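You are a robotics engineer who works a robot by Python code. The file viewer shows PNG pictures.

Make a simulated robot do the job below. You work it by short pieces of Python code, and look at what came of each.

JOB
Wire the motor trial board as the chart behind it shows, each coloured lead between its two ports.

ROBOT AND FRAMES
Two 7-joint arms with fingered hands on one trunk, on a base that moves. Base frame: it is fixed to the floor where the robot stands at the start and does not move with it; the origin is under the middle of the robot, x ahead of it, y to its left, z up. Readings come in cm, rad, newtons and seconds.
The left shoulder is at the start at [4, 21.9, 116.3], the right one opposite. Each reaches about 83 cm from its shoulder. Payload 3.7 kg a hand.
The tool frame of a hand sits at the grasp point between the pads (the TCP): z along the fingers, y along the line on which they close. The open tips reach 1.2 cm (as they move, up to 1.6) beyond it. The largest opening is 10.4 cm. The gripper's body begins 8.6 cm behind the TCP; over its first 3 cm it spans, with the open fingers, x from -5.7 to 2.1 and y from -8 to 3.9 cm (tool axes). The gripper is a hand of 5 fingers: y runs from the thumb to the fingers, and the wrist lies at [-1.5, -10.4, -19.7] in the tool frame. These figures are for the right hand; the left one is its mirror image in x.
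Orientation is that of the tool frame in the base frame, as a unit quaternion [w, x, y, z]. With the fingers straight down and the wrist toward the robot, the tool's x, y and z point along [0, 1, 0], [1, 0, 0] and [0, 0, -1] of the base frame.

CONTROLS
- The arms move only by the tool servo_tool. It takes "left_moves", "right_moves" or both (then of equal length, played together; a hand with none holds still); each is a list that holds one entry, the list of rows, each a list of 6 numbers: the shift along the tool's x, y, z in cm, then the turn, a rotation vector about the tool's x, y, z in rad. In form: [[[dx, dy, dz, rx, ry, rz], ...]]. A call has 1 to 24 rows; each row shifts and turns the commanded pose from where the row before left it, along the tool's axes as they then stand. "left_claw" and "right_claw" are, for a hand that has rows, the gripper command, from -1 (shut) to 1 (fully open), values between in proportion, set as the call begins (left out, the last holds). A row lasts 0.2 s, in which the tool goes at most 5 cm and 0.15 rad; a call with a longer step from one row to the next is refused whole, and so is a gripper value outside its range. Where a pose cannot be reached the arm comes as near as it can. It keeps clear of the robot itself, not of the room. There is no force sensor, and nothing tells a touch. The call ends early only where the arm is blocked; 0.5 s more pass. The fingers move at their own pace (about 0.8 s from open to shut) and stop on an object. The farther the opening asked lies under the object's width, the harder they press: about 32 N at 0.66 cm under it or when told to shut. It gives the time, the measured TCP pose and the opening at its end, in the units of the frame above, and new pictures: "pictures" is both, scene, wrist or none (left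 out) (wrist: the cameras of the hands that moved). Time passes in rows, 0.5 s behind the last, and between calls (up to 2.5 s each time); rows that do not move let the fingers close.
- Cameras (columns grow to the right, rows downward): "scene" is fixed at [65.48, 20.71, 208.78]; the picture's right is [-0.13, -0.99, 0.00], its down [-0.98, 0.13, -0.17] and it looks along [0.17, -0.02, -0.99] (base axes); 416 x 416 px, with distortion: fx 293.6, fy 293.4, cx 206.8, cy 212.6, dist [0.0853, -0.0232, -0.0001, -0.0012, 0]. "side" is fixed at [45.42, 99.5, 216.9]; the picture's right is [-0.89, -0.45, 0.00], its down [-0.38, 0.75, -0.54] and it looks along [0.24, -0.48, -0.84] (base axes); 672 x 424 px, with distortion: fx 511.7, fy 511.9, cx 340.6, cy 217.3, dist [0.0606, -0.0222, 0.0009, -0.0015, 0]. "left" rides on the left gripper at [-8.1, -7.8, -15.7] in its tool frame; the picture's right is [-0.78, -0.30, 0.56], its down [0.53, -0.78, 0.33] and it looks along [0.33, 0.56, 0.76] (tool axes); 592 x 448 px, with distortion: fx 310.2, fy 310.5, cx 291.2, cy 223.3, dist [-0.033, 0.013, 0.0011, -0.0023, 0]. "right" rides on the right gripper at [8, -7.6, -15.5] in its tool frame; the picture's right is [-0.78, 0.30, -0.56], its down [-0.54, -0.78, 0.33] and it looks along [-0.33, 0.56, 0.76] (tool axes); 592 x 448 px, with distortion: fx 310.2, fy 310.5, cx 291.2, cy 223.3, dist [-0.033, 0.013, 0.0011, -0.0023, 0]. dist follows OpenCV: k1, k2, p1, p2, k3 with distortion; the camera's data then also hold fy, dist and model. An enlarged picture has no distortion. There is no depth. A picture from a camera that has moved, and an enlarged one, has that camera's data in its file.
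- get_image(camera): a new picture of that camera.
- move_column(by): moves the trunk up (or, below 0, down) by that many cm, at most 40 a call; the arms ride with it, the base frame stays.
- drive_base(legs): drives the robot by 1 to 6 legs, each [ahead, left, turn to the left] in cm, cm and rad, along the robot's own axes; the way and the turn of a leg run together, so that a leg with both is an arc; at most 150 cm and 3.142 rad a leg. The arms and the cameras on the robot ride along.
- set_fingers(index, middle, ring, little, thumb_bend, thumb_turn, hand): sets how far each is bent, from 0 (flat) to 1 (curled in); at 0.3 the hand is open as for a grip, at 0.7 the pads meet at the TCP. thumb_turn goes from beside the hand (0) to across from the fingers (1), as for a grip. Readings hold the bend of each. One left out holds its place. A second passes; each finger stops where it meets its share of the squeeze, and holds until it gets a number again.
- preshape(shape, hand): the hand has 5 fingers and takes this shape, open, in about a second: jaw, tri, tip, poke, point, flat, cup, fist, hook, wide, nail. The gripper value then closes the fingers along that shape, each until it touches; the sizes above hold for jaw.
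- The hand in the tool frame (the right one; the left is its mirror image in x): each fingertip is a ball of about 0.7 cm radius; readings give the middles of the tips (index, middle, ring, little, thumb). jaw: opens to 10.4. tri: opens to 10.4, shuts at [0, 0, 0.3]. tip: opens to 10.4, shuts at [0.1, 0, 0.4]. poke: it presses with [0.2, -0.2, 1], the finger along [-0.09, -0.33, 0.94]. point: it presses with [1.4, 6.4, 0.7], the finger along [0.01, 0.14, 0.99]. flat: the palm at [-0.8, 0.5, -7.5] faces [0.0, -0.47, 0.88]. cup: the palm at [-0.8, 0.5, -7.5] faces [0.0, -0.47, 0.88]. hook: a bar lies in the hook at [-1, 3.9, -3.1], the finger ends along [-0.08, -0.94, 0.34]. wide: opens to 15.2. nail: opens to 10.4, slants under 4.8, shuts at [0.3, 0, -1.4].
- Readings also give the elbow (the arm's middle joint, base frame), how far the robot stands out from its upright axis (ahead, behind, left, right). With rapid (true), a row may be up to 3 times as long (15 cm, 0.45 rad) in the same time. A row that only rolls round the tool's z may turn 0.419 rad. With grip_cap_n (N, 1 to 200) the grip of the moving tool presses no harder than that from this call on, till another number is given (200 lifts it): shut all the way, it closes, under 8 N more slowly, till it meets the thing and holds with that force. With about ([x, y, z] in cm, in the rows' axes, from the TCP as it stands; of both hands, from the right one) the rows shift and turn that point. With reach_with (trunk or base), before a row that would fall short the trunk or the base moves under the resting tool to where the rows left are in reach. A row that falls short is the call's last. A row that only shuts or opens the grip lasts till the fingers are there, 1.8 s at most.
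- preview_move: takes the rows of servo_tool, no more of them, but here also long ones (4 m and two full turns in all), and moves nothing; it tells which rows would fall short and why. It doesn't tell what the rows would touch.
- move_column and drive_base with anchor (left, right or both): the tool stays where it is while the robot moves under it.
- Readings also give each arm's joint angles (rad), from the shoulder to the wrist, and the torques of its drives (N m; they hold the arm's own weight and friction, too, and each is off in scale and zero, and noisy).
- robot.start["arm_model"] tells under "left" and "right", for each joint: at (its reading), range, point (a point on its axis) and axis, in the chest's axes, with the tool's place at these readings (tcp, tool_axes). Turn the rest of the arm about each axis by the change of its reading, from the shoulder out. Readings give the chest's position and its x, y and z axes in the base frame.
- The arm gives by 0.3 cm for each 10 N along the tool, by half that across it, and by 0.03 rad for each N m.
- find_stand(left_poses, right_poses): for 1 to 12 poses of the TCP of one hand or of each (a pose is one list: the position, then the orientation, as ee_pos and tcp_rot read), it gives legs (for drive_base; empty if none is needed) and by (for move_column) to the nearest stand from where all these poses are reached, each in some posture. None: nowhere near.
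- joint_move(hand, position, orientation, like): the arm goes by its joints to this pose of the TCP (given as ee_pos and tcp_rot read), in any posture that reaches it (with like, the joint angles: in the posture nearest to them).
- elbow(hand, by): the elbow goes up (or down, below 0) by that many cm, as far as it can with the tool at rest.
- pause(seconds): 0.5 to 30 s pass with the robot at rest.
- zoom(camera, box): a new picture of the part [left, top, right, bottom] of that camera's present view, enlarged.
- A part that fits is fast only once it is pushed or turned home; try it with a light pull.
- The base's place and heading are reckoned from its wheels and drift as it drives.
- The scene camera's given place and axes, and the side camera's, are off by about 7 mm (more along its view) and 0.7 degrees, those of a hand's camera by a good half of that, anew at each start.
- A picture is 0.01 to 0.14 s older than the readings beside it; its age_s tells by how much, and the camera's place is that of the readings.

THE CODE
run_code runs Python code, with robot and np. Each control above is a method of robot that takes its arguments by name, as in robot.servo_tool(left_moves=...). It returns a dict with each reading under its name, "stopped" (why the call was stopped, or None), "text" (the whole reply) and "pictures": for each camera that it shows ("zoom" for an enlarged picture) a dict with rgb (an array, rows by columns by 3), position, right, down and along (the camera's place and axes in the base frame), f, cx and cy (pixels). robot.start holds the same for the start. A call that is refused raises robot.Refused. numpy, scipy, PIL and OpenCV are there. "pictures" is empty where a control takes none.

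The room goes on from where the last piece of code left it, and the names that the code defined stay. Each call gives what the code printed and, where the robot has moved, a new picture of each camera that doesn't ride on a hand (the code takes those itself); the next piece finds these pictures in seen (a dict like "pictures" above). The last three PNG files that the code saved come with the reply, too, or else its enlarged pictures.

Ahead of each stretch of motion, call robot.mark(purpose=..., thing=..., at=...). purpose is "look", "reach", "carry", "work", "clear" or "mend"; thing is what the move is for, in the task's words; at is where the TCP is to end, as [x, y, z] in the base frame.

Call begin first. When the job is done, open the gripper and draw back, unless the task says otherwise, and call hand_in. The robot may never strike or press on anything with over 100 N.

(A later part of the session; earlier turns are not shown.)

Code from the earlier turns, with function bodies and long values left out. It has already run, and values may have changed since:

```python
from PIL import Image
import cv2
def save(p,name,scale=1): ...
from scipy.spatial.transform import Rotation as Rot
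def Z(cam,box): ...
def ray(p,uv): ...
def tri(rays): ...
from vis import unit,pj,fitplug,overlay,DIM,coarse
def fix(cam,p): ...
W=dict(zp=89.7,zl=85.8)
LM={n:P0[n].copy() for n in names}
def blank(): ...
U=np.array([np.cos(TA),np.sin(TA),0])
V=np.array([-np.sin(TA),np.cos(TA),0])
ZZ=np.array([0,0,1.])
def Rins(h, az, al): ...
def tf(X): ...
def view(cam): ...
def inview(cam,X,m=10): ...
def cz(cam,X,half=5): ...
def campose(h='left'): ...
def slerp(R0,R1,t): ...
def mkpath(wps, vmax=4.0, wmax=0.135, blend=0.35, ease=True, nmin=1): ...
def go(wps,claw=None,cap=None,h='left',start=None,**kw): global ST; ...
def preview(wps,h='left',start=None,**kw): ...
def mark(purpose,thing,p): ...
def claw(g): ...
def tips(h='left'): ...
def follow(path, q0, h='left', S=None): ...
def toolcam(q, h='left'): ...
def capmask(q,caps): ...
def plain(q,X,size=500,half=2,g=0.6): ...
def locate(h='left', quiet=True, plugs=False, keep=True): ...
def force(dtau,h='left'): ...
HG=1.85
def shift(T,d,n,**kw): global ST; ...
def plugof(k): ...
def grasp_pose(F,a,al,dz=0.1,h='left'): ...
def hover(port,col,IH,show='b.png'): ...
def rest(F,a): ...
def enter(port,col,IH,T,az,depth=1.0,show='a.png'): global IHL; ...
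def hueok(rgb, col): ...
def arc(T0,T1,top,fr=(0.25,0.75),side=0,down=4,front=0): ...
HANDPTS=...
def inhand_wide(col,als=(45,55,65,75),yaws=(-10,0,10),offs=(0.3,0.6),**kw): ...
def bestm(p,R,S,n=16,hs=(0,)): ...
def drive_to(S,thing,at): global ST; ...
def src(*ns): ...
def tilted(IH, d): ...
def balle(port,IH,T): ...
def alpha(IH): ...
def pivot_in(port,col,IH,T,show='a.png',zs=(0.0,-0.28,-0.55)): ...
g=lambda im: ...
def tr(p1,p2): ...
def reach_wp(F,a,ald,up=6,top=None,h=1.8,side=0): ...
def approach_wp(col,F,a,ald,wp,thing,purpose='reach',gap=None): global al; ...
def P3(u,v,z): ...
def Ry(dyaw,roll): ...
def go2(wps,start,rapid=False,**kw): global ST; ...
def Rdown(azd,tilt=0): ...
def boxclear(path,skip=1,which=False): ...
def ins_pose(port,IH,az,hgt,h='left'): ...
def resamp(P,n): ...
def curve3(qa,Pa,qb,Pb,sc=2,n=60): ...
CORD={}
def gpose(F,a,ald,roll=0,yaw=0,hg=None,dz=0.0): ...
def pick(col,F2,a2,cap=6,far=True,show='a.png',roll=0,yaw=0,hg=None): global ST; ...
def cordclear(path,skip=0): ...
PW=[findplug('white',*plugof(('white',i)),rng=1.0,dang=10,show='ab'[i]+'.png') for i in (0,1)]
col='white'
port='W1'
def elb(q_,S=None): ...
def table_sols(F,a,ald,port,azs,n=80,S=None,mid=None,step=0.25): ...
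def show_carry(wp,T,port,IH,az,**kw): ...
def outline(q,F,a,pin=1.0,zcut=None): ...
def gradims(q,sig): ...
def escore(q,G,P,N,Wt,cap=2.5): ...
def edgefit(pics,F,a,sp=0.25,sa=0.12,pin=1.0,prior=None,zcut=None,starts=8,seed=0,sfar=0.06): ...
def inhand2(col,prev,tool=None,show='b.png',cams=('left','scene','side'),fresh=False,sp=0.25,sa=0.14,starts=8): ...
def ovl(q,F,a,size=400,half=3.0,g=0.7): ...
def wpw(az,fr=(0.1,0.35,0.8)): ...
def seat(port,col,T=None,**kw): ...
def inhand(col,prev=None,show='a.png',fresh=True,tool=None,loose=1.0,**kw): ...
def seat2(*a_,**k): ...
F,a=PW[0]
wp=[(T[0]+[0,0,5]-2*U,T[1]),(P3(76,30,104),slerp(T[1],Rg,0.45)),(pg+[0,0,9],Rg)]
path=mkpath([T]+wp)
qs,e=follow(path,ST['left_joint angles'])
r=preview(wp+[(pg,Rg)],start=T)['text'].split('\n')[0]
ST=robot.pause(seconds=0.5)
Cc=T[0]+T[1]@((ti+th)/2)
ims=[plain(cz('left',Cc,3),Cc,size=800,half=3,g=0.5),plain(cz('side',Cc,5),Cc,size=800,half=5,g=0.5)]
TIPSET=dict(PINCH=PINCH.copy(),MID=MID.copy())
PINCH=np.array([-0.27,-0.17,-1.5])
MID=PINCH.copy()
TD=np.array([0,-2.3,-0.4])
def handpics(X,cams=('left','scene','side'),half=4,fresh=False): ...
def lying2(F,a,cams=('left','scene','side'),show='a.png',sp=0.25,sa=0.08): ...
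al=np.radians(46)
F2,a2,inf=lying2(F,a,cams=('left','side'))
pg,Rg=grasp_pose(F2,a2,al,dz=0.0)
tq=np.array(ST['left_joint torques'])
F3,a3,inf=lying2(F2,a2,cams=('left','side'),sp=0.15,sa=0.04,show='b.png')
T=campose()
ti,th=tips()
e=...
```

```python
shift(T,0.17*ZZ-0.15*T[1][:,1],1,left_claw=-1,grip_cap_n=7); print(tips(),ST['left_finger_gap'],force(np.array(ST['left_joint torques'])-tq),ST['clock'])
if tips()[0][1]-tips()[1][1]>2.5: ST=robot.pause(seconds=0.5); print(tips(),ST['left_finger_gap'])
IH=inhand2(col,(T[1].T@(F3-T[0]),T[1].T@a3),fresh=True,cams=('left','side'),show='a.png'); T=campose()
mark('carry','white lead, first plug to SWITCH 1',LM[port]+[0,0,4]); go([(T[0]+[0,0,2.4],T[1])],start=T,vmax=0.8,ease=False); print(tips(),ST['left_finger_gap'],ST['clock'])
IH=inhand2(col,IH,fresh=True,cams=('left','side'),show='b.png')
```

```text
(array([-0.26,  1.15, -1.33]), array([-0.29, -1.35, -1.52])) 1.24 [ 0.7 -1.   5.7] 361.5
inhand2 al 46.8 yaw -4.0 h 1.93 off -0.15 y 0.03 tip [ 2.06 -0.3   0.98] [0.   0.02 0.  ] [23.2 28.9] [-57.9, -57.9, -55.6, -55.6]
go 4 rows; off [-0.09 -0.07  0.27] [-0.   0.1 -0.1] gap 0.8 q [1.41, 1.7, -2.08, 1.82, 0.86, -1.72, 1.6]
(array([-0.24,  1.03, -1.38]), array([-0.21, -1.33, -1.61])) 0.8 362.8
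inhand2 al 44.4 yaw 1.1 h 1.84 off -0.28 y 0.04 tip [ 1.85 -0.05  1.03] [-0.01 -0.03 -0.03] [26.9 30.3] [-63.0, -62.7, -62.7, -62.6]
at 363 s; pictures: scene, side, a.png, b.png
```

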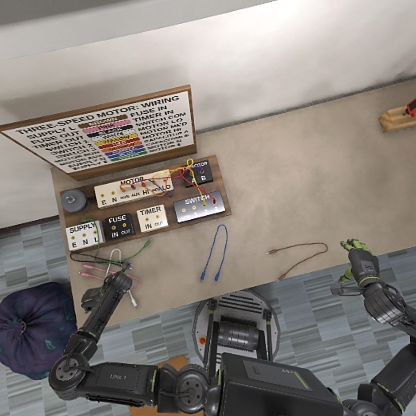

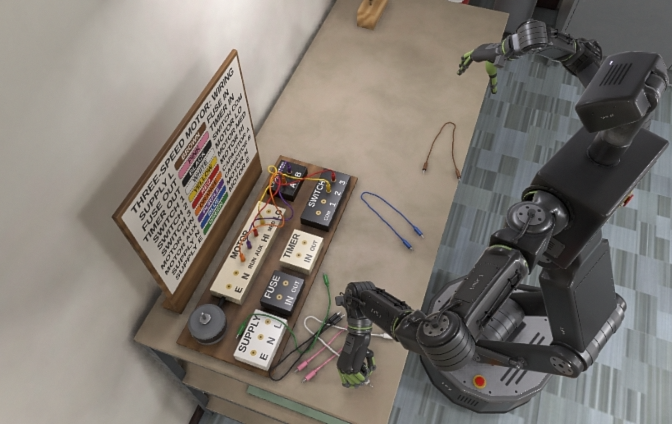

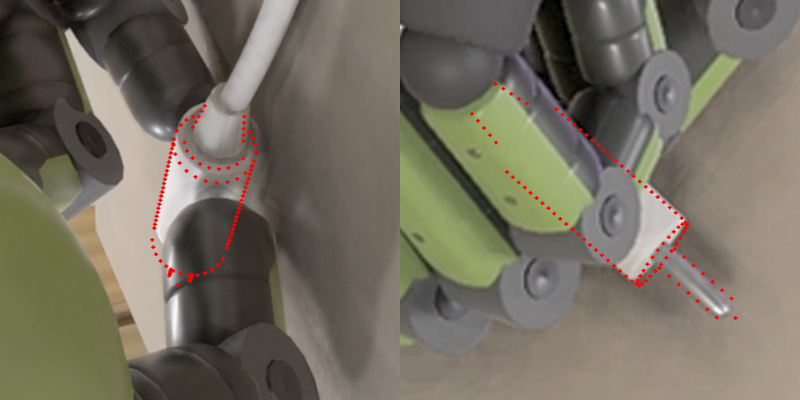

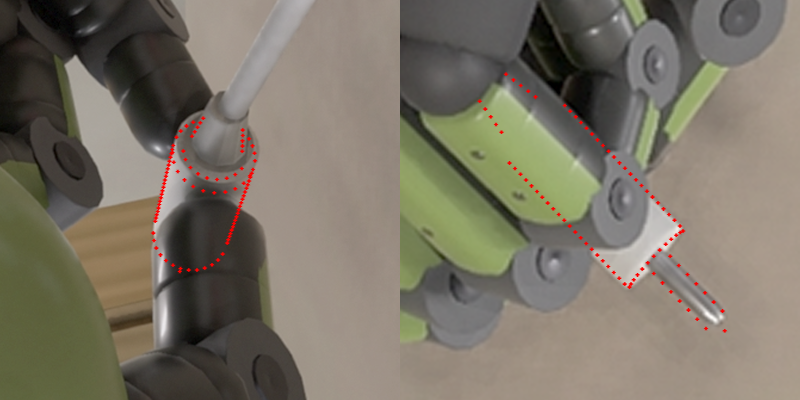

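```python
def snap(box=(262,240,342,300)): return robot.zoom(camera='left',box=list(box))['pictures']['zoom']
def track(z0,z1,uv,h=26):
    g0=cv2.cvtColor(z0['rgb'],cv2.COLOR_RGB2GRAY).astype(np.float32); g1=cv2.cvtColor(z1['rgb'],cv2.COLOR_RGB2GRAY).astype(np.float32); x,y=int(uv[0]),int(uv[1])
    m=cv2.matchTemplate(g1[y-h-30:y+h+30,x-h-30:x+h+30],g0[y-h:y+h,x-h:x+h],cv2.TM_CCOEFF_NORMED); j,i=np.unravel_index(m.argmax(),m.shape)
    sub=lambda a,b,c:0.5*(a-c)/(a-2*b+c)
    return np.array([i-30+sub(*m[j,i-1:i+2]),j-30+sub(*m[j-1:j+2,i])]).round(1),round(float(m.max()),2)
T=campose(); view('left'); q0=cz('left',T[0]+T[1]@(IH[0]-1.6*IH[1]),3); rear=pj(q0,T[0]+T[1]@(IH[0]-2.9*IH[1]))[0]; ppc=q0['f']/np.linalg.norm(T[0]-q0['position']); print(ppc,rear)
qq=[q0]
for k in range(2):
    ST=robot.pause(seconds=1.0); view('left'); T=campose(); q1=cz('left',T[0]+T[1]@(IH[0]-1.6*IH[1]),3); qq.append(q1)
    print(ST['clock'],tips(),ST['left_finger_gap'],track(q0,q1,rear,int(0.6*ppc)),pj(q1,T[0]+T[1]@(IH[0]-2.9*IH[1]))[0]-rear)
Image.fromarray(np.hstack([x['rgb'] for x in qq])).save('a.png')
```

```text
69.59763865633936 [309.994 177.005]
363.8 (array([-0.24,  1.03, -1.38]), array([-0.21, -1.33, -1.61])) 0.8 (array([-0.1,  0. ]), 1.0) [-0.  0.]
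364.8 (array([-0.24,  1.03, -1.38]), array([-0.21, -1.33, -1.61])) 0.8 (array([-0.1,  0. ]), 1.0) [-0.  0.]
at 365 s; pictures: scene, side, a.png
```

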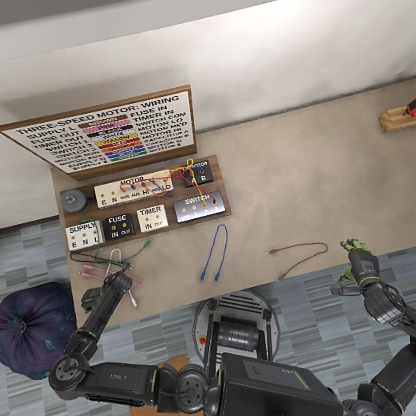

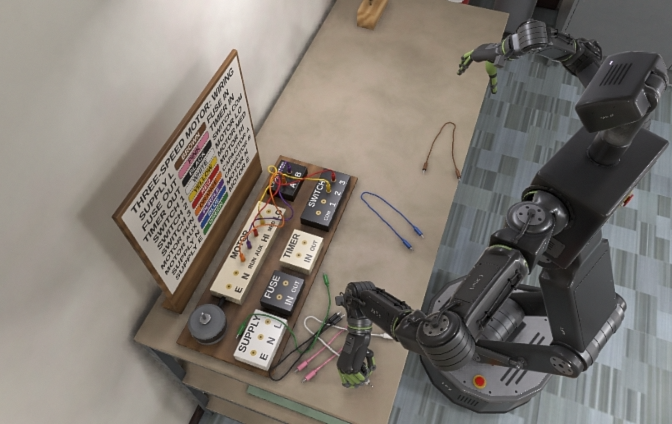

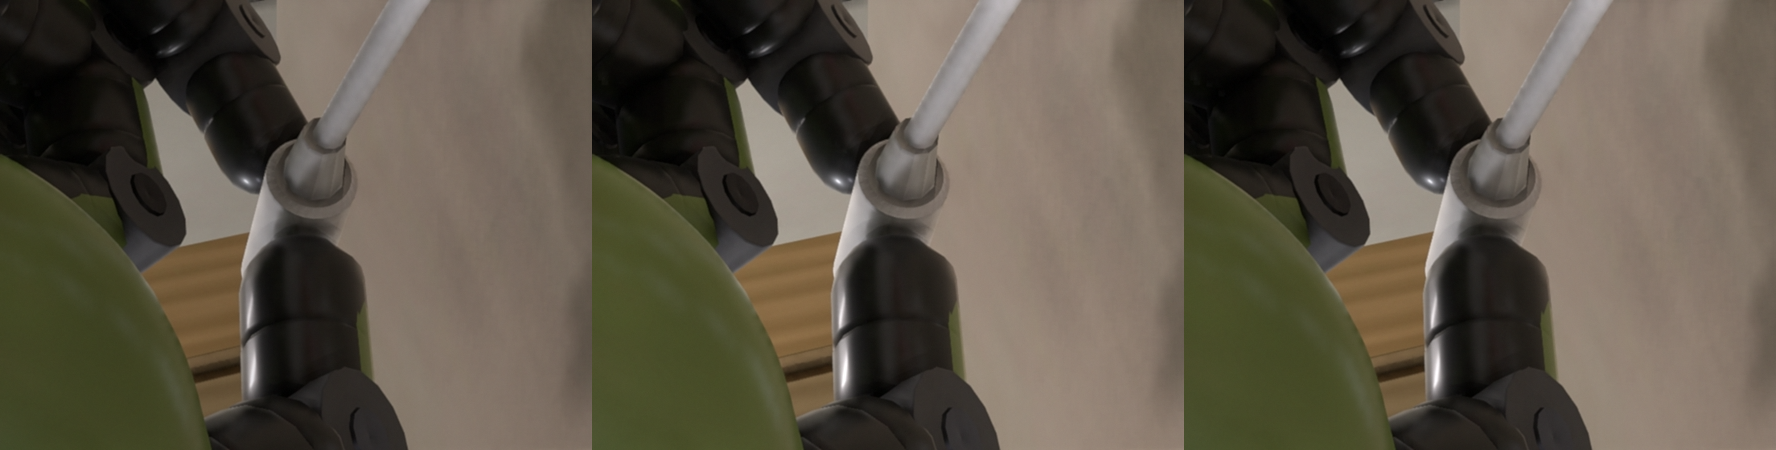

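```python
T=campose(); shift(T,1.0*ZZ,2,left_claw=-1,grip_cap_n=14); view('left'); T=campose(); q1=cz('left',T[0]+T[1]@(IH[0]-1.6*IH[1]),3)
print(ST['clock'],tips(),ST['left_finger_gap'],track(q0,q1,rear,int(0.6*ppc)),pj(q1,T[0]+T[1]@(IH[0]-2.9*IH[1]))[0]-rear)
IH=inhand2(col,IH,fresh=False,cams=('left','side'),show='b.png',sp=0.15,sa=0.08)
HP_TIP=HANDPTS.copy()
def wpw(az,fr=(0.2,0.5,0.9)):
    T1=ins_pose(port,IH,az,1.4)
    return [(P3(61,44,93),slerp(T[1],T1[1],fr[0])),(P3(65,22,99),slerp(T[1],T1[1],fr[1])),(P3(75,9,103),slerp(T[1],T1[1],fr[2])),(T1[0]-3*U+1.0*V+[0,0,6],T1[1]),(T1[0]+[0,0,2.5],T1[1]),T1]
for az in (-45,-55):
    show_carry(wpw(az),T,port,IH,az,vmax=4.0,wmax=0.147); print(boxclear([ins_pose(port,IH,az,-0.8)],1,True),boxclear([ins_pose(port,IH,az,-1.7)],1,True))
```

```text
365.5 (array([-0.4 ,  0.95, -1.35]), array([-0.26, -1.29, -1.48])) 0.64 (array([7.6, 2. ]), 0.98) [ 0. -0.]
inhand2 al 47.4 yaw -3.9 h 1.86 off -0.28 y 0.06 tip [ 1.9  -0.33  1.01] [-0.    0.03 -0.01] [32.2 25.5] [-62.6, -62.6, -62.5, -62.5]
-45 21 e 0.06 [ 1.13  1.02 -1.59  1.86  0.12 -1.25  2.75] mg 0.03 ac 11.6 (2.35, 17, (11, 11)) {'yellow': 2.8, 'red': 4.8, 'purple': 5.1} left hand would fall short: row 8, 9 (row 8: joint 4 at its end (1 is at the shoulder); short by 3.8 cm and 0.087 rad; another posture of the arm reaches the last pose; with reach_with the robot looks
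(0.29, 0, (2, 0)) (-0.61, 0, (2, 0))
-55 21 e 0.08 [ 0.95  1.1  -1.37  1.86  0.09 -1.02  2.57] mg 0.03 ac 12.6 (2.49, 17, (2, 0)) {'yellow': 3.2, 'red': 4.5, 'purple': 4.7} left hand would fall short: row 8, 9, 10 (row 8: joint 4 at its end (1 is at the shoulder); short by 3.5 cm and 0.087 rad; another posture of the arm reaches the last pose; with reach_with the robot l
(0.29, 0, (2, 0)) (-0.61, 0, (2, 0))
at 366 s; pictures: scene, side, b.png
```

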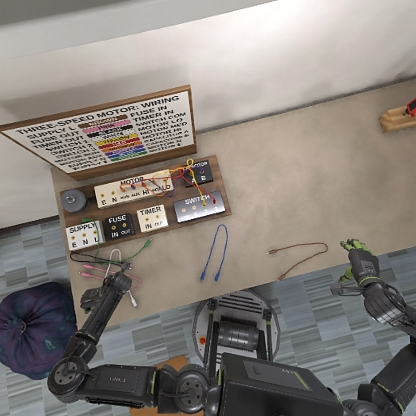

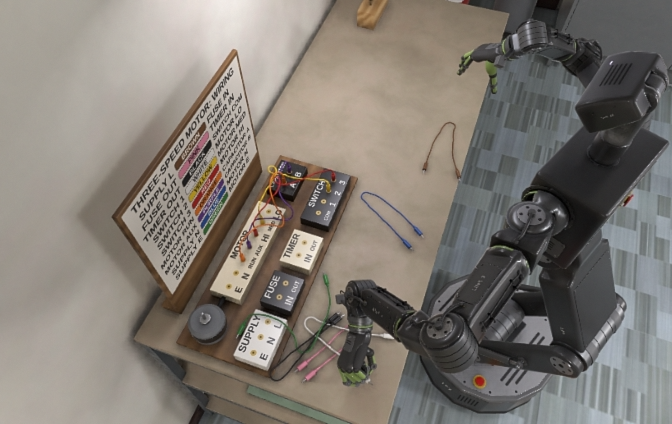

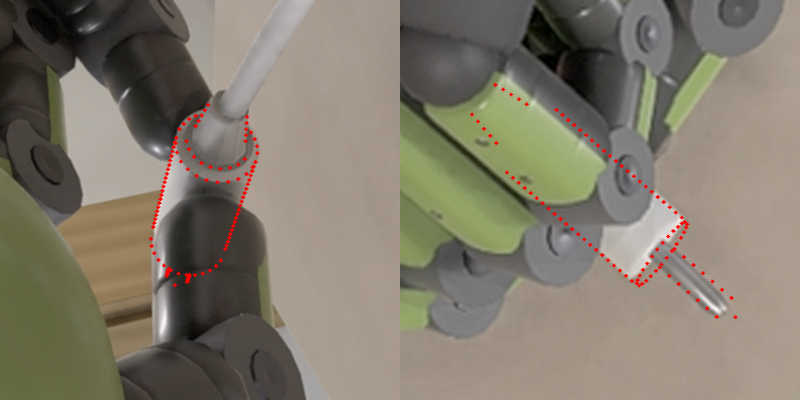

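```python
az=-55; T1=ins_pose(port,IH,az,1.4)
for fr,u2 in (((0.2,0.45,0.88),67),((0.15,0.4,0.85),67),((0.15,0.35,0.8),68)):
    wp=[(P3(62,44,93),slerp(T[1],T1[1],fr[0])),(P3(u2,22,99),slerp(T[1],T1[1],fr[1])),(P3(77,8,103),slerp(T[1],T1[1],fr[2])),(T1[0]-3*U+1.0*V+[0,0,6],T1[1]),(T1[0]+[0,0,2.5],T1[1]),T1]
    if show_carry(wp,T,port,IH,az,vmax=4.0,wmax=0.147): break
else: raise Exception('no way')
held=lambda: tips()[0][1]-tips()[1][1]>1.7
mark('carry','white lead, first plug to SWITCH 1',T1[0]); go2(wp[:2],T,vmax=4.0,wmax=0.14); assert held()
IH=inhand2(col,IH,fresh=True,show='a.png'); T=campose()
T1=ins_pose(port,IH,az,1.4); wp=[wp[2],(T1[0]-3*U+1.0*V+[0,0,6],T1[1]),(T1[0]+[0,0,2.5],T1[1]),T1]
assert show_carry(wp,T,port,IH,az,vmax=4.0,wmax=0.147)
go2(wp,T,vmax=3.8,wmax=0.14); assert held()
T,IH2=hover(port,col,IH)
save(Z('scene',[55,150,255,330]),'c.png',2.0)
```

```text
-55 21 e 0.00 [ 1.1   1.1  -1.55  1.86  0.09 -1.01  2.65] mg 0.03 ac 14.2 (2.49, 17, (2, 0)) {'yellow': 3.2, 'red': 4.5, 'purple': 4.7} every row is in reach
go2 11 rows; off [-0.16  0.22  0.04] gap 0.58 clock 368.8 q [ 1.68  1.17 -1.82  2.46  1.22 -1.95  2.55] (array([-0.4 ,  0.95, -1.35]), array([-0.26, -1.29, -1.48]))
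inhand2 al 49.7 yaw -2.7 h 1.66 off -0.34 y -0.04 tip [ 1.8  -0.35  0.83] [ 0.03 -0.02  0.01] [24.9  7.4  6.7] [-43.3, -41.6, -41.2, -40.5]
-55 12 e 0.00 [ 1.11  1.12 -1.58  1.86  0.06 -0.98  2.72] mg 0.05 ac 13.6 (2.03, 8, (2, 0)) {'yellow': 3.2, 'red': 4.6, 'purple': 4.5} every row is in reach
go2 12 rows; off [0.11 0.32 0.35] gap 0.54 clock 372.1 q [ 1.3   1.12 -1.82  1.88  0.07 -0.97  2.82] (array([-0.4 ,  0.95, -1.35]), array([-0.44, -1.35, -1.6 ]))
inhand2 al 45.9 yaw 5.3 h 1.83 off -0.58 y 0.14 tip [1.48 0.25 1.18] [ 0.08 -0.05 -0.01] [30.2 55.  23.4] [-108.0, -105.4, -105.2, -100.9]
aim W1 tip-port u 0.82 v 0.01 z 1.69  lean u 8.8 v 1.6
at 373 s; pictures: scene, side, a.png, b.png, c.png
```

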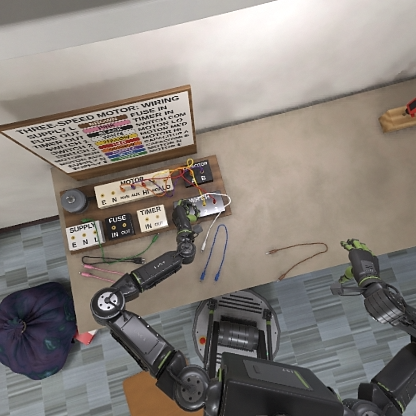

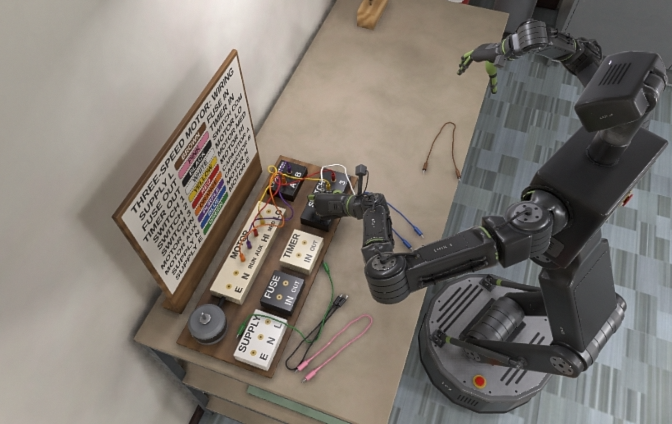

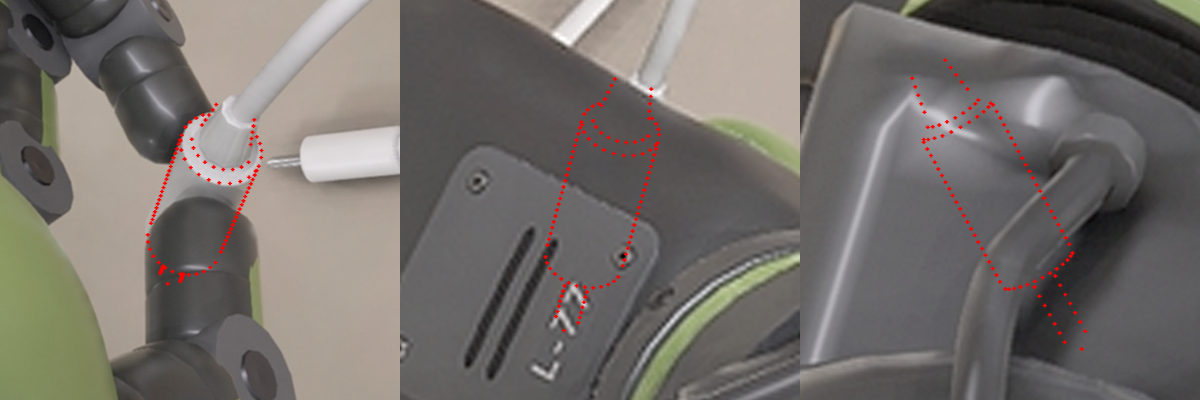

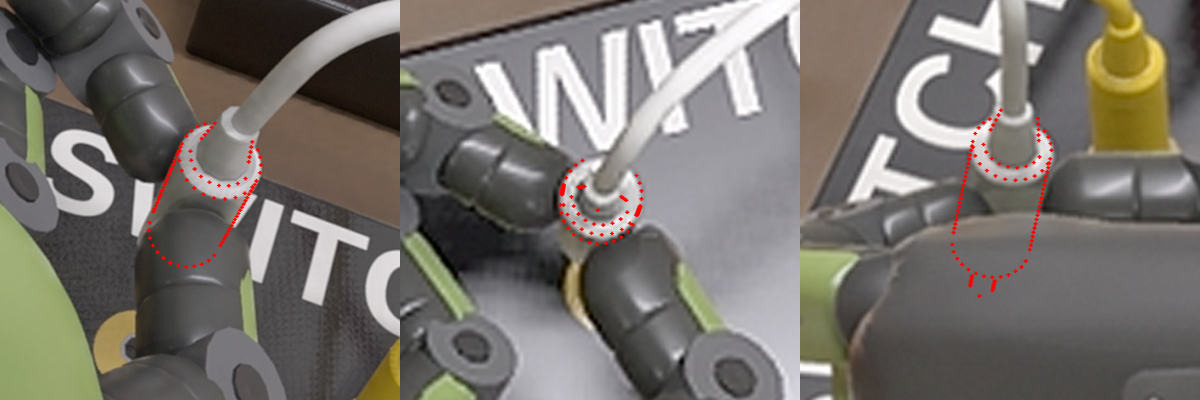

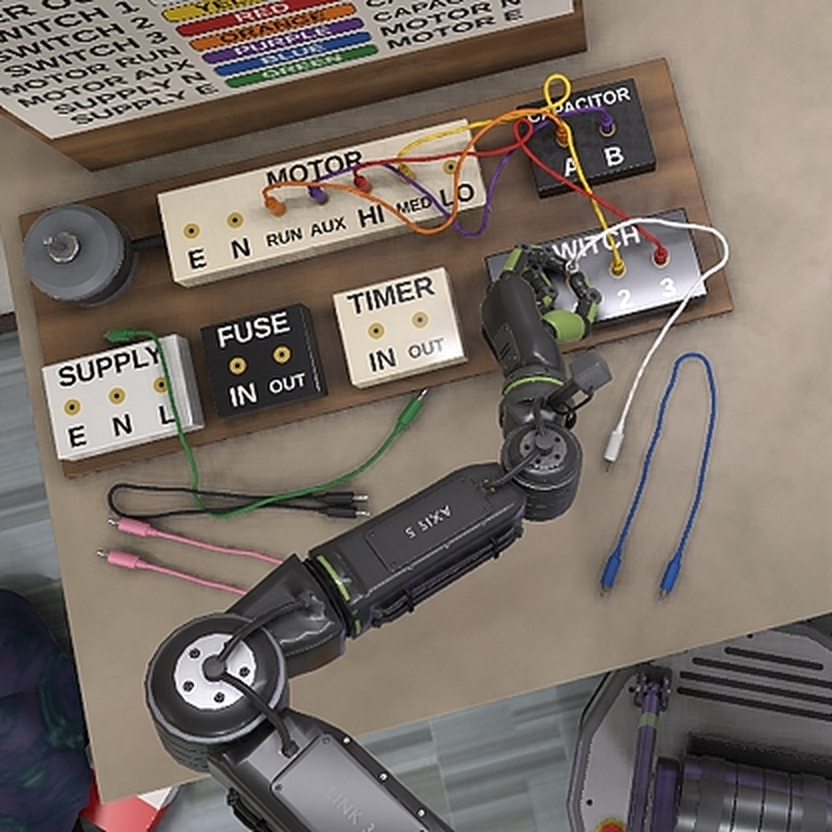

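```python
T,SW=enter(port,col,IH2,T,az,depth=1.05)
```

```text
go 3 rows; off [0.1  0.12 0.03] [-0.1  0.   0.2] gap 0.53 q [1.34, 1.12, -1.82, 1.84, 0.3, -0.9, 2.71]
inhand2 al 44.9 yaw 7.9 h 1.81 off -0.57 y 0.15 tip [1.42 0.4  1.18] [ 0.1  -0.    0.01] [34.9 47.4 21.1] [-103.7, -103.4, -103.3, -103.2]
aim W1 tip-port u 0.12 v -0.07 z 0.42  lean u 2.6 v 0.7
go 1 rows; off [-0.07  0.11 -0.03] [ 0.3 -0.4  0. ] gap 0.53 q [1.35, 1.13, -1.82, 1.83, 0.36, -0.87, 2.68]
inhand2 al 44.5 yaw 8.8 h 1.75 off -0.61 y 0.18 tip [1.33 0.46 1.17] [ 0.07 -0.   -0.  ] [36.4 46.4 18.5] [-101.0, -100.9, -100.6, -99.3]
aim W1 tip-port u 0.10 v 0.05 z 0.23  lean u 1.4 v 0.4
go 3 rows; off [ 0.08  0.11 -0.01] [-0.   0.1 -0.1] gap 0.0 q [1.33, 1.12, -1.81, 1.82, 0.34, -0.87, 2.69]
seat2 W1 white gap 1.70 at u -0.03 v 0.01 lean u 5.5 v 3.2 [ 2.1 18.5  5.8] [-0.07  0.01  0.  ]
Traceback (most recent call last):
  File "code183", line 2, in <module>
    T,SW=enter(port,col,IH2,T,az,depth=1.05)
         ~~~~~^^^^^^^^^^^^^^^^^^^^^^^^^^^^^^
  File "code84", line 16, in enter
    assert gap<1.3 and SW[2]['n'],'not entered'
           ^^^^^^^^^^^^^^^^^^^^^^
AssertionError: not entered
at 377 s; pictures: scene, side, b.png, a.png
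```

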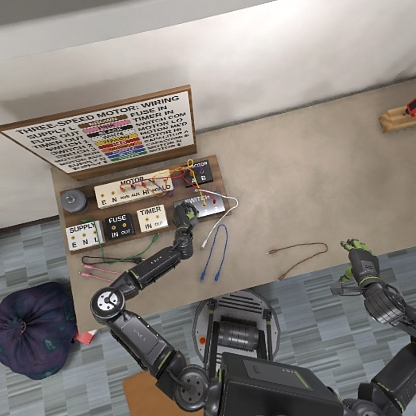

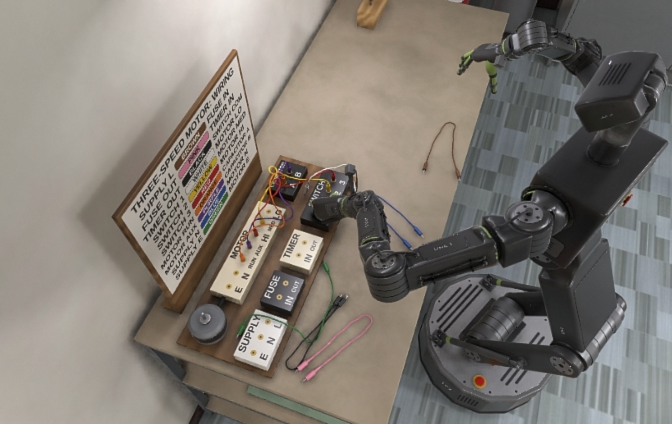

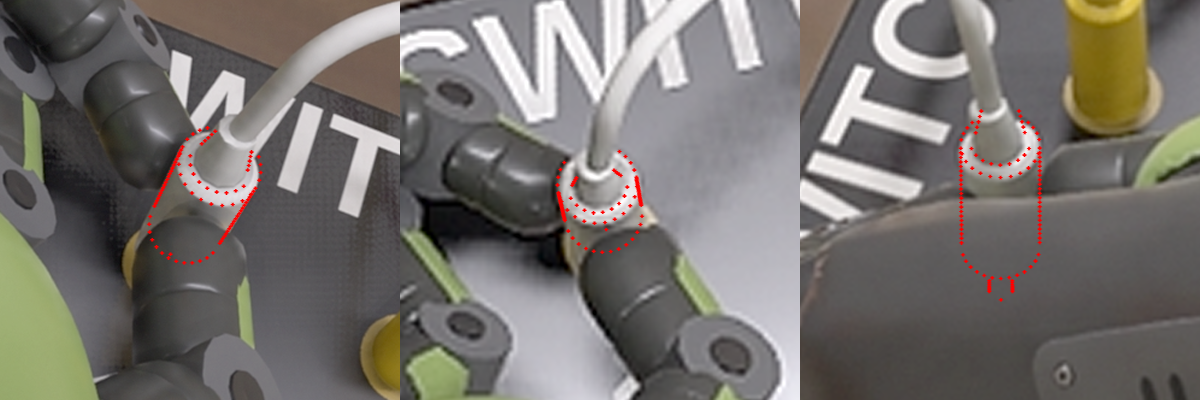

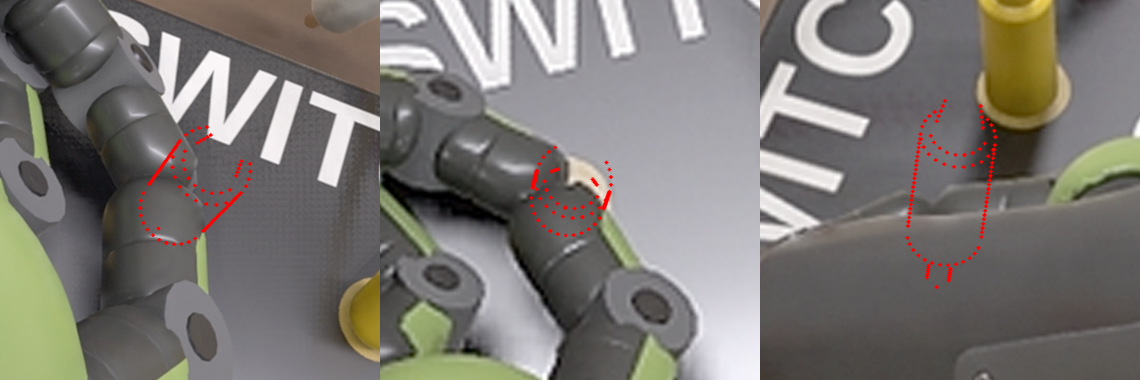

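```python
save(Z('scene',[160,150,260,260]),'a.png',2.0); save(Z('side',[270,140,400,240]),'b.png',1.6); save(robot.get_image(camera='left')['pictures']['left'],'c.png',1.6)
```

```text
at 377 s; pictures: a.png, b.png, c.png
```

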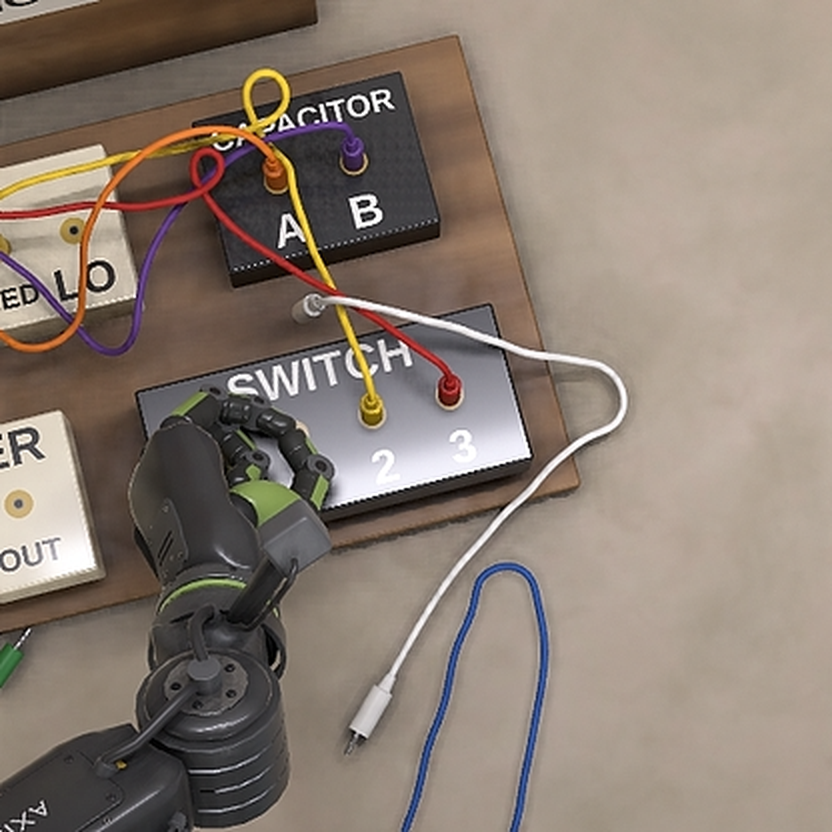

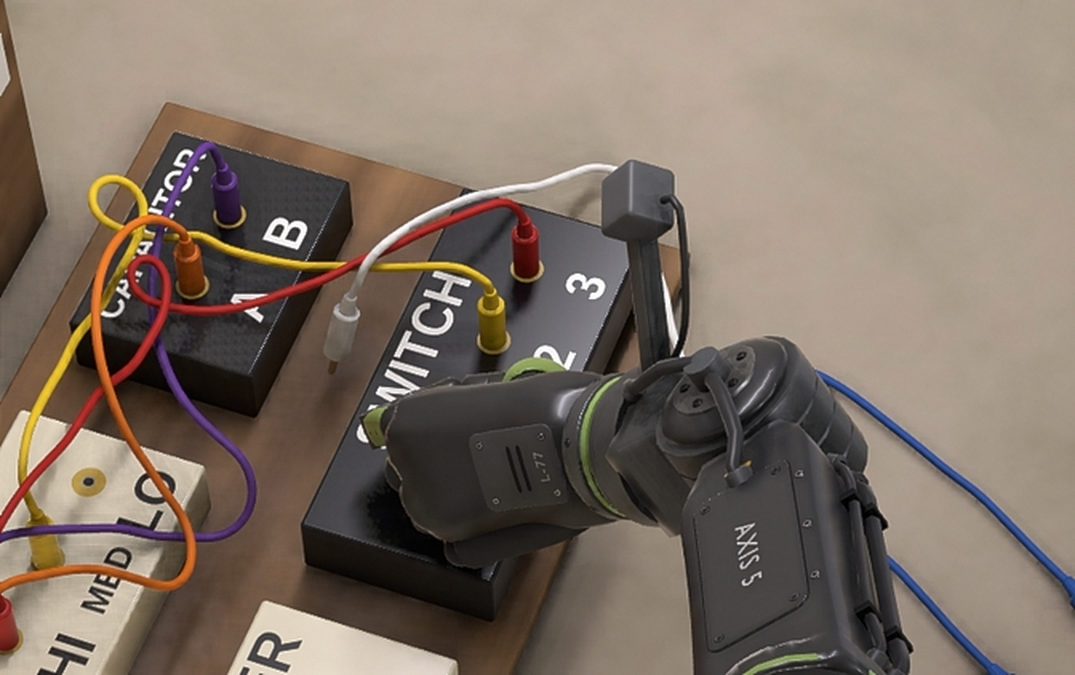

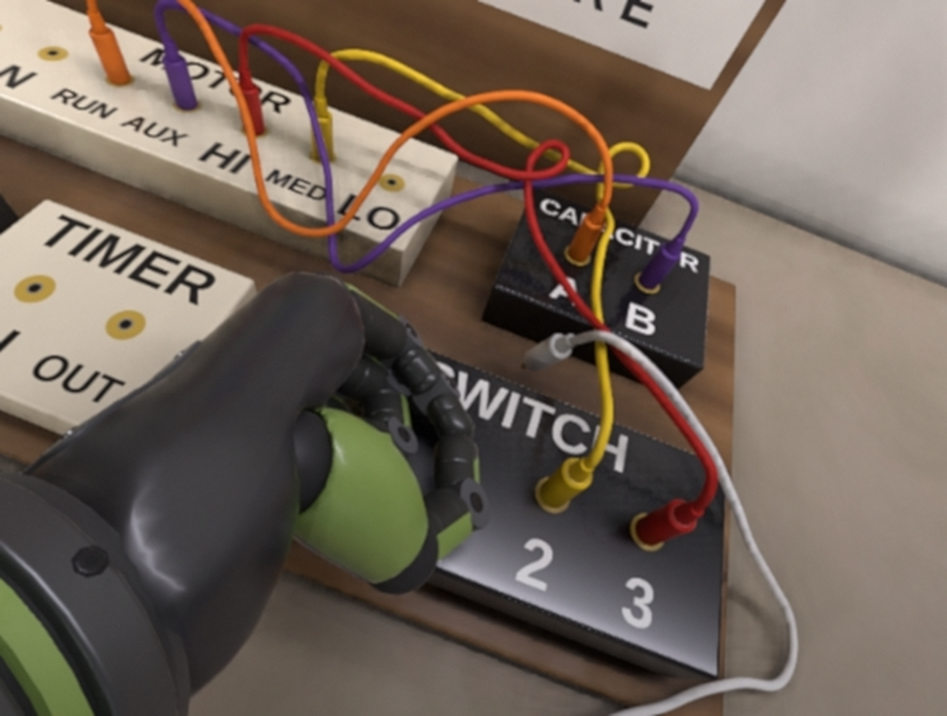

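```python
zs=fix('scene',Z('scene',[160,150,260,260])); zd=fix('side',Z('side',[270,140,400,240]))
def tr2(p1,p2,s1=2.0,s2=1.6):
    X=tri([ray(zs,np.array(p1)/s1),ray(zd,np.array(p2)/s2)]); return X[0] if isinstance(X,tuple) else X
Fh=tr2((303,311),(337,357)); Rh_=tr2((316,301),(346,312)); a0=unit(Fh-Rh_); print(tf(Fh),Fh[2],a0)
view('left'); pics=handpics(Fh-1.4*a0); F,a,inf=edgefit(pics,Fh,a0,sp=0.35,sa=0.2,starts=12,sfar=0.1)
print(tf(F).round(2),(F[2]-W['zp']).round(2),'a: u %.2f v %.2f z %.2f'%(a@U,a@V,a[2]),inf)
Image.fromarray(np.hstack([ovl(q_,F+inf['T']*q_['far'],a) for q_ in pics])).save('a.png')
C=P3(101,21,96); qs_=[cz('scene',C,19),cz('side',C,19)]
ims=[cv2.resize(x['rgb'],None,fx=2,fy=2,interpolation=cv2.INTER_CUBIC) for x in qs_]
Image.fromarray(ims[0]).save('b.png'); Image.fromarray(ims[1]).save('c.png')
```

```text
[98.064 10.445] 88.72099899561532 [ 0.072  0.289 -0.955]
[98.09 10.5 ] -1.31 a: u 0.15 v 0.25 z -0.96 {'T': array([-0.056, -0.007, -0.024]), 'sc': array([50.8, 44.6, 44.9]), 'alt': [-146.1, -146.0, -145.9, -145.8]}
at 377 s; pictures: a.png, b.png, c.png
```

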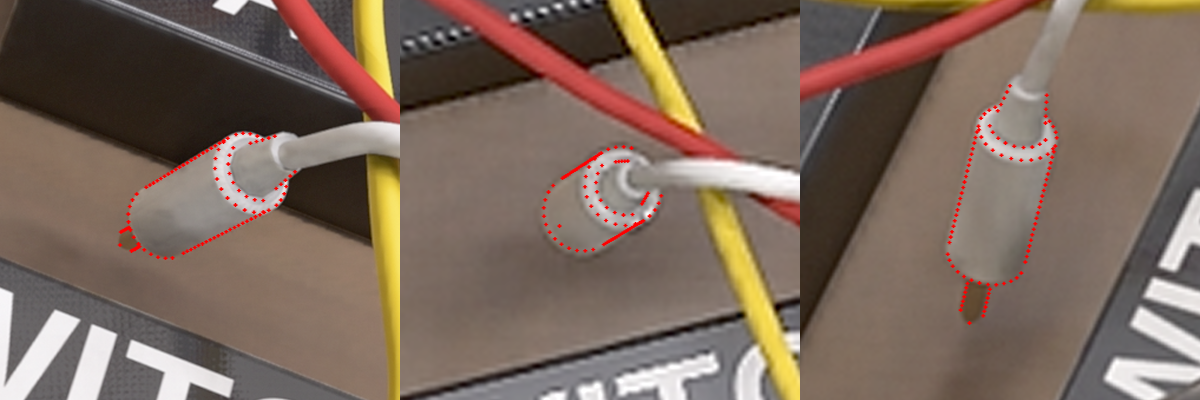

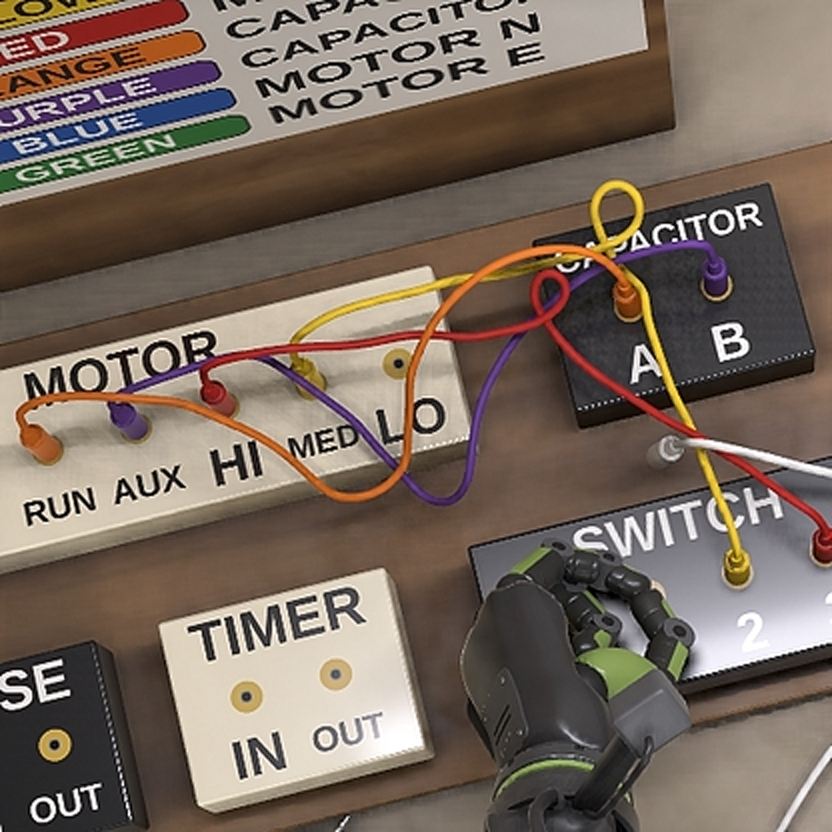

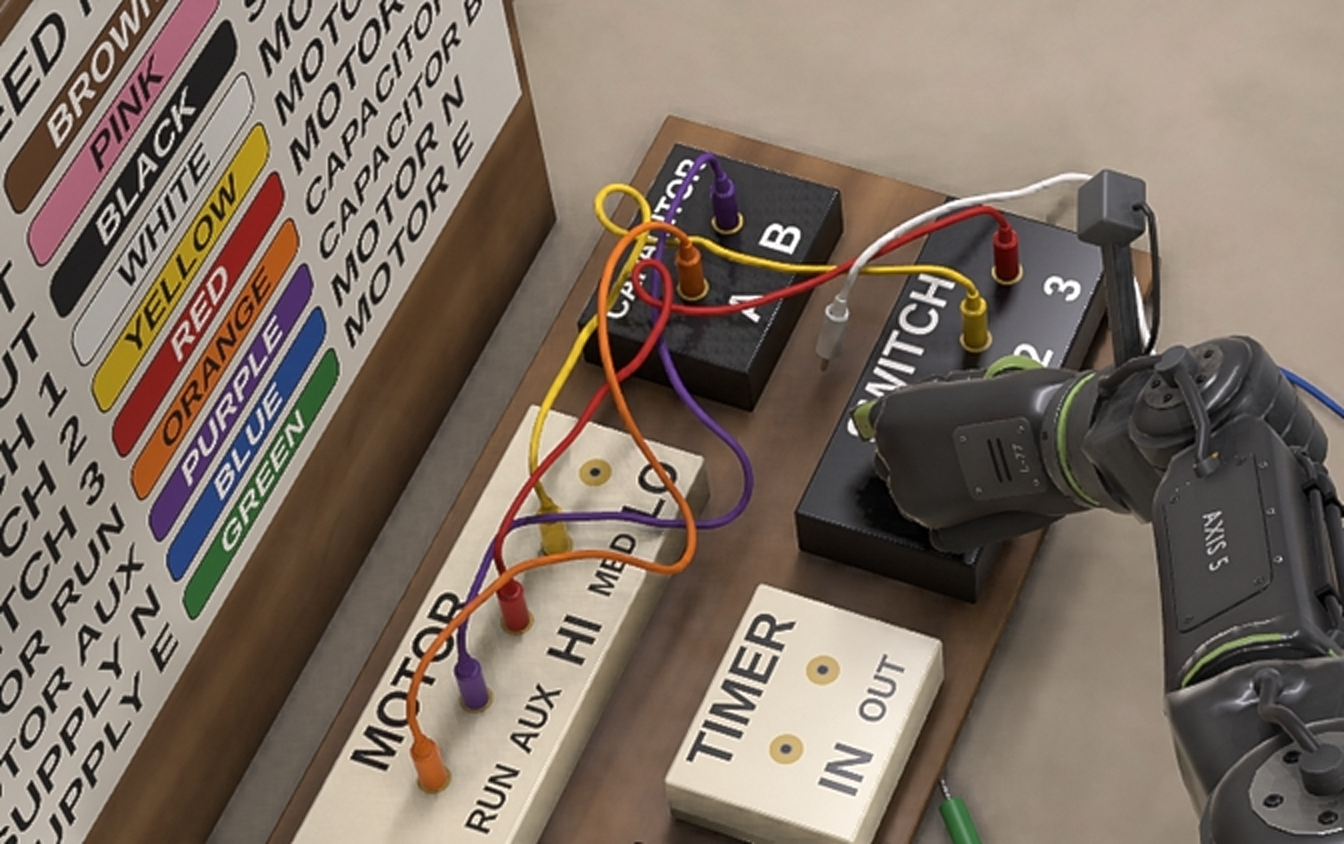

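```python
TR={'yellow':([(737,550),(722,500),(700,450),(675,395),(655,345),(645,295),(625,268),(603,245),(595,210),(605,188),(625,186),(640,205),(630,235),(600,255),(540,268),(470,280),(400,293),(335,312),(300,335),(298,355)],[(974,295),(962,277),(930,270),(860,268),(800,267),(750,258),(700,242),(660,236),(620,230),(600,207),(610,189),(632,191),(645,215),(638,255),(610,300),(575,350),(548,400),(535,450),(538,485),(546,502)]),
'red':([(822,530),(790,492),(740,458),(690,430),(630,390),(575,350),(545,320),(534,295),(540,275),(557,275),(566,295),(553,318),(510,333),(440,337),(360,343),(280,350),(225,355),(206,366),(208,382)],[(1004,228),(995,212),(970,212),(920,235),(860,265),(800,290),(740,307),(690,311),(650,302),(636,283),(641,265),(658,265),(667,290),(660,325),(630,365),(585,420),(540,475),(510,520),(499,555),(505,582)]),
'purple':([(714,262),(703,246),(670,245),(620,256),(570,285),(525,325),(492,370),(476,420),(468,470),(457,495),(440,501),(415,490),(375,452),(330,405),(290,372),(255,358),(200,368),(150,385),(120,402)],[(722,178),(712,159),(695,163),(672,200),(658,250),(656,310),(668,360),(695,405),(730,440),(748,475),(742,508),(715,523),(660,522),(590,516),(530,520),(500,540),(480,580),(464,630),(465,658)]),
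'orange':([(625,282),(605,260),(565,249),(520,252),(470,280),(435,325),(412,375),(408,430),(400,472),(378,493),(345,496),(310,480),(260,443),(200,413),(130,400),(60,396),(28,403),(25,425)],[(688,247),(675,230),(650,227),(620,248),(604,295),(605,360),(625,420),(660,470),(685,510),(690,550),(675,569),(640,563),(590,554),(530,563),(480,595),(440,640),(416,690),(420,738)])}
for k,(Pa,Pb) in TR.items():
    X_,E=curve3(qs_[0],Pa,qs_[1],Pb); CORD[k]=X_
    print(k,'len %.1f err %.2f'%(np.linalg.norm(np.diff(X_,axis=0),axis=1).sum(),E.mean())); print(np.c_[X_@U,X_@V,X_[:,2]-W['zp']][::4].round(1).tolist())
PINCH=TIPSET['PINCH'].copy(); MID=TIPSET['MID'].copy(); TD=np.array([-0.1,-1.3,-2.4])
def hang_pose(F,a,azd,ang,hg=2.0,match=1.0):
    R=Rins('left',np.radians(azd),np.radians(ang)); y=R[:,1]; y2=unit(y-match*a*(y@a)); w=np.cross(y,y2); R=Rot.from_rotvec(w).as_matrix()@R
    return F-hg*a-R@PINCH,R
for azd in (-35,-50,-65):
    for ang in (33,39):
        for m in (0.4,1):
            P=hang_pose(F,a,azd,ang,2.05,m); at_=P[1].T@a; tp=[P[0]+P[1]@(PINCH+[0,s*1.65,0]) for s in(1,-1)]
            print(azd,ang,m,'al %.0f yaw %.0f'%(np.degrees(np.arctan2(at_[0],at_[2])),np.degrees(np.arcsin(at_[1]))),boxclear([P],1,True)[::2],cordclear([P]),'thumb',np.r_[tf(tp[1]),tp[1][2]-W['zp']].round(1))
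blank()
```

```text
yellow len 42.4 err 0.04
[[91.4, 8.2, 4.0], [94.1, 8.3, 4.2], [96.9, 8.7, 3.6], [99.8, 9.2, 2.9], [102.6, 9.4, 2.8], [105.3, 9.5, 3.0], [107.5, 10.7, 3.9], [109.6, 9.7, 4.5], [108.0, 8.7, 3.7], [107.0, 11.1, 3.4], [106.5, 13.7, 4.7], [106.5, 16.4, 5.4], [106.5, 19.0, 6.0], [106.5, 21.6, 6.2], [106.1, 24.2, 6.4]]
red len 41.6 err 0.05
[[91.3, 4.2, 4.4], [93.6, 5.4, 4.7], [95.8, 7.1, 3.4], [97.9, 8.9, 2.8], [100.0, 10.7, 2.5], [102.0, 12.5, 2.7], [104.0, 14.0, 3.6], [105.9, 13.9, 5.3], [104.7, 13.3, 3.9], [104.0, 15.8, 4.5], [104.3, 18.3, 4.8], [104.8, 20.9, 4.8], [105.1, 23.5, 5.2], [105.4, 26.0, 5.4], [105.8, 28.6, 5.2]]
purple len 40.4 err 0.03
[[105.0, 5.8, 4.1], [105.5, 7.8, 6.5], [105.8, 10.3, 5.7], [105.5, 12.7, 4.2], [104.5, 15.0, 3.6], [102.9, 17.0, 3.3], [100.8, 18.4, 2.7], [98.6, 19.4, 2.0], [98.4, 21.6, -0.2], [100.3, 23.1, 0.5], [102.4, 24.3, 1.6], [104.3, 25.6, 2.7], [105.8, 27.3, 3.7], [105.9, 29.7, 4.7], [105.8, 32.3, 4.3]]
orange len 42.6 err 0.04
[[105.2, 10.1, 3.8], [106.4, 11.7, 6.0], [106.7, 14.1, 6.8], [106.1, 16.6, 7.3], [105.3, 18.7, 5.2], [103.7, 20.5, 3.9], [101.8, 21.5, 2.2], [99.9, 22.7, 0.1], [99.2, 25.1, 0.6], [100.2, 26.9, 2.7], [101.7, 28.2, 4.8], [102.9, 29.9, 6.3], [103.8, 32.0, 7.5], [104.6, 34.3, 7.7], [105.6, 36.9, 6.5]]
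-35 33 0.4 al 34 yaw 10 (0.65, (6, 11)) {'yellow': -0.3, 'red': 0.8, 'purple': 4.9, 'orange': 6.4} thumb [96.8  8.7  0.5]
-35 33 1 al 34 yaw 0 (-0.05, (6, 11)) {'yellow': -0.5, 'red': 0.2, 'purple': 5.3, 'orange': 6.4} thumb [96.9  8.7  0.2]
-35 39 0.4 al 40 yaw 10 (0.08, (6, 11)) {'yellow': -0.6, 'red': 1.0, 'purple': 4.8, 'orange': 6.6} thumb [96.8  8.7  0.5]
-35 39 1 al 40 yaw 0 (-0.69, (6, 11)) {'yellow': -1.0, 'red': 0.8, 'purple': 5.1, 'orange': 6.6} thumb [96.9  8.7  0.2]
-50 33 0.4 al 39 yaw 10 (0.5, (6, 11)) {'yellow': -0.1, 'red': 0.9, 'purple': 3.4, 'orange': 5.7} thumb [96.5  9.   0.5]
-50 33 1 al 39 yaw 0 (-0.61, (6, 11)) {'yellow': -1.0, 'red': 0.8, 'purple': 3.7, 'orange': 5.8} thumb [96.5  9.   0.2]
-50 39 0.4 al 45 yaw 10 (0.28, (6, 11)) {'yellow': 0.1, 'red': 1.0, 'purple': 3.3, 'orange': 5.9} thumb [96.5  9.   0.5]
-50 39 1 al 45 yaw 0 (-0.78, (6, 11)) {'yellow': -0.7, 'red': 0.9, 'purple': 3.4, 'orange': 5.9} thumb [96.5  9.   0.2]
-65 33 0.4 al 43 yaw 9 (1.23, (6, 11)) {'yellow': 1.0, 'red': 0.2, 'purple': 2.2, 'orange': 5.1} thumb [96.3  9.3  0.5]
-65 33 1 al 43 yaw 0 (0.43, (6, 11)) {'yellow': 0.6, 'red': 0.2, 'purple': 2.3, 'orange': 5.2} thumb [96.3  9.4  0.3]
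-65 39 0.4 al 49 yaw 9 (1.21, (11, 0)) {'yellow': 1.4, 'red': 0.3, 'purple': 2.1, 'orange': 5.2} thumb [96.3  9.3  0.5]
-65 39 1 al 49 yaw 0 (0.69, (6, 11)) {'yellow': 1.0, 'red': 0.3, 'purple': 2.1, 'orange': 5.3} thumb [96.3  9.4  0.3]
at 377 s; pictures: z.png
```

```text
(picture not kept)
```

```python
T=campose(); P=hang_pose(F,a,-60,37,2.05,0.55); pg,Rg=P; zt=Rg[:,2]
top=(pg-13*zt,Rg); path=mkpath([top,(pg-6*zt,Rg),P],vmax=1); print(boxclear(path,1,True),cordclear(path),np.r_[tf(top[0]),top[0][2]].round(1))
r=preview([(T[0]+[0,0,4],T[1]),top,P],start=T)['text'].split('\n')[0]; print(r); assert r.startswith('every')
mark('mend','white lead, first plug: pinch it again',pg); go([(T[0]+[0,0,4],T[1]),top],start=T,vmax=3,claw=claw(5),cap=200)
ST=robot.preshape(shape='tip',hand='left')
go([top,(pg-3.2*zt,Rg)],start=campose(),vmax=1.6,claw=claw(1.95),cap=200); print(tips(),ST['left_finger_gap'])
def hang2(F,a,show='a.png',sp=0.2,sa=0.08):
    T=locate(keep=False); Tc=campose(); pics=handpics(F-1.4*a)
    for q in pics:
        if not q['far']:
            Rr=T[1]@Tc[1].T; q['position']=T[0]+Rr@(q['position']-Tc[0])
            for k in('right','down','along'): q[k]=Rr@q[k]
    F1,a1,inf=edgefit(pics,F,a,sp=sp,sa=sa,starts=8,sfar=0.08); print('hang moved',(F1-1.8*a1-F+1.8*a).round(2),'turn %.1f'%np.degrees(np.linalg.norm(a1-a)),inf['sc'],inf['T'].round(2))
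    Image.fromarray(np.hstack([ovl(q,F1+inf['T']*q['far'],a1) for q in pics])).save(show); return T,F1,a1
T,F2,a2=hang2(F,a)
```

```text
(0.7, 14, (6, 11)) {'yellow': 0.7, 'red': 0.5, 'purple': 2.4, 'orange': 5.4} [ 92.6  16.3 101.7]
every row is in reach
go 5 rows; off [ 0.44  0.16 -0.12] [0.  0.  0.3] gap 5.01 q [1.57, 1.24, -1.82, 1.93, 0.46, -0.99, 2.26]
go 8 rows; off [-0.12 -0.09  0.  ] [-0.3 -0.1  0.2] gap 1.98 q [1.42, 1.01, -1.85, 1.68, 0.31, -0.92, 2.45]
(array([-0.07,  1.6 ,  0.43]), array([ 0.  , -1.83,  0.35])) 1.98
hang moved [-0.05  0.05  0.07] turn 0.4 [36.1 45.7  1.4] [-0.02 -0.04  0.01]
at 382 s; pictures: scene, side, a.png
```

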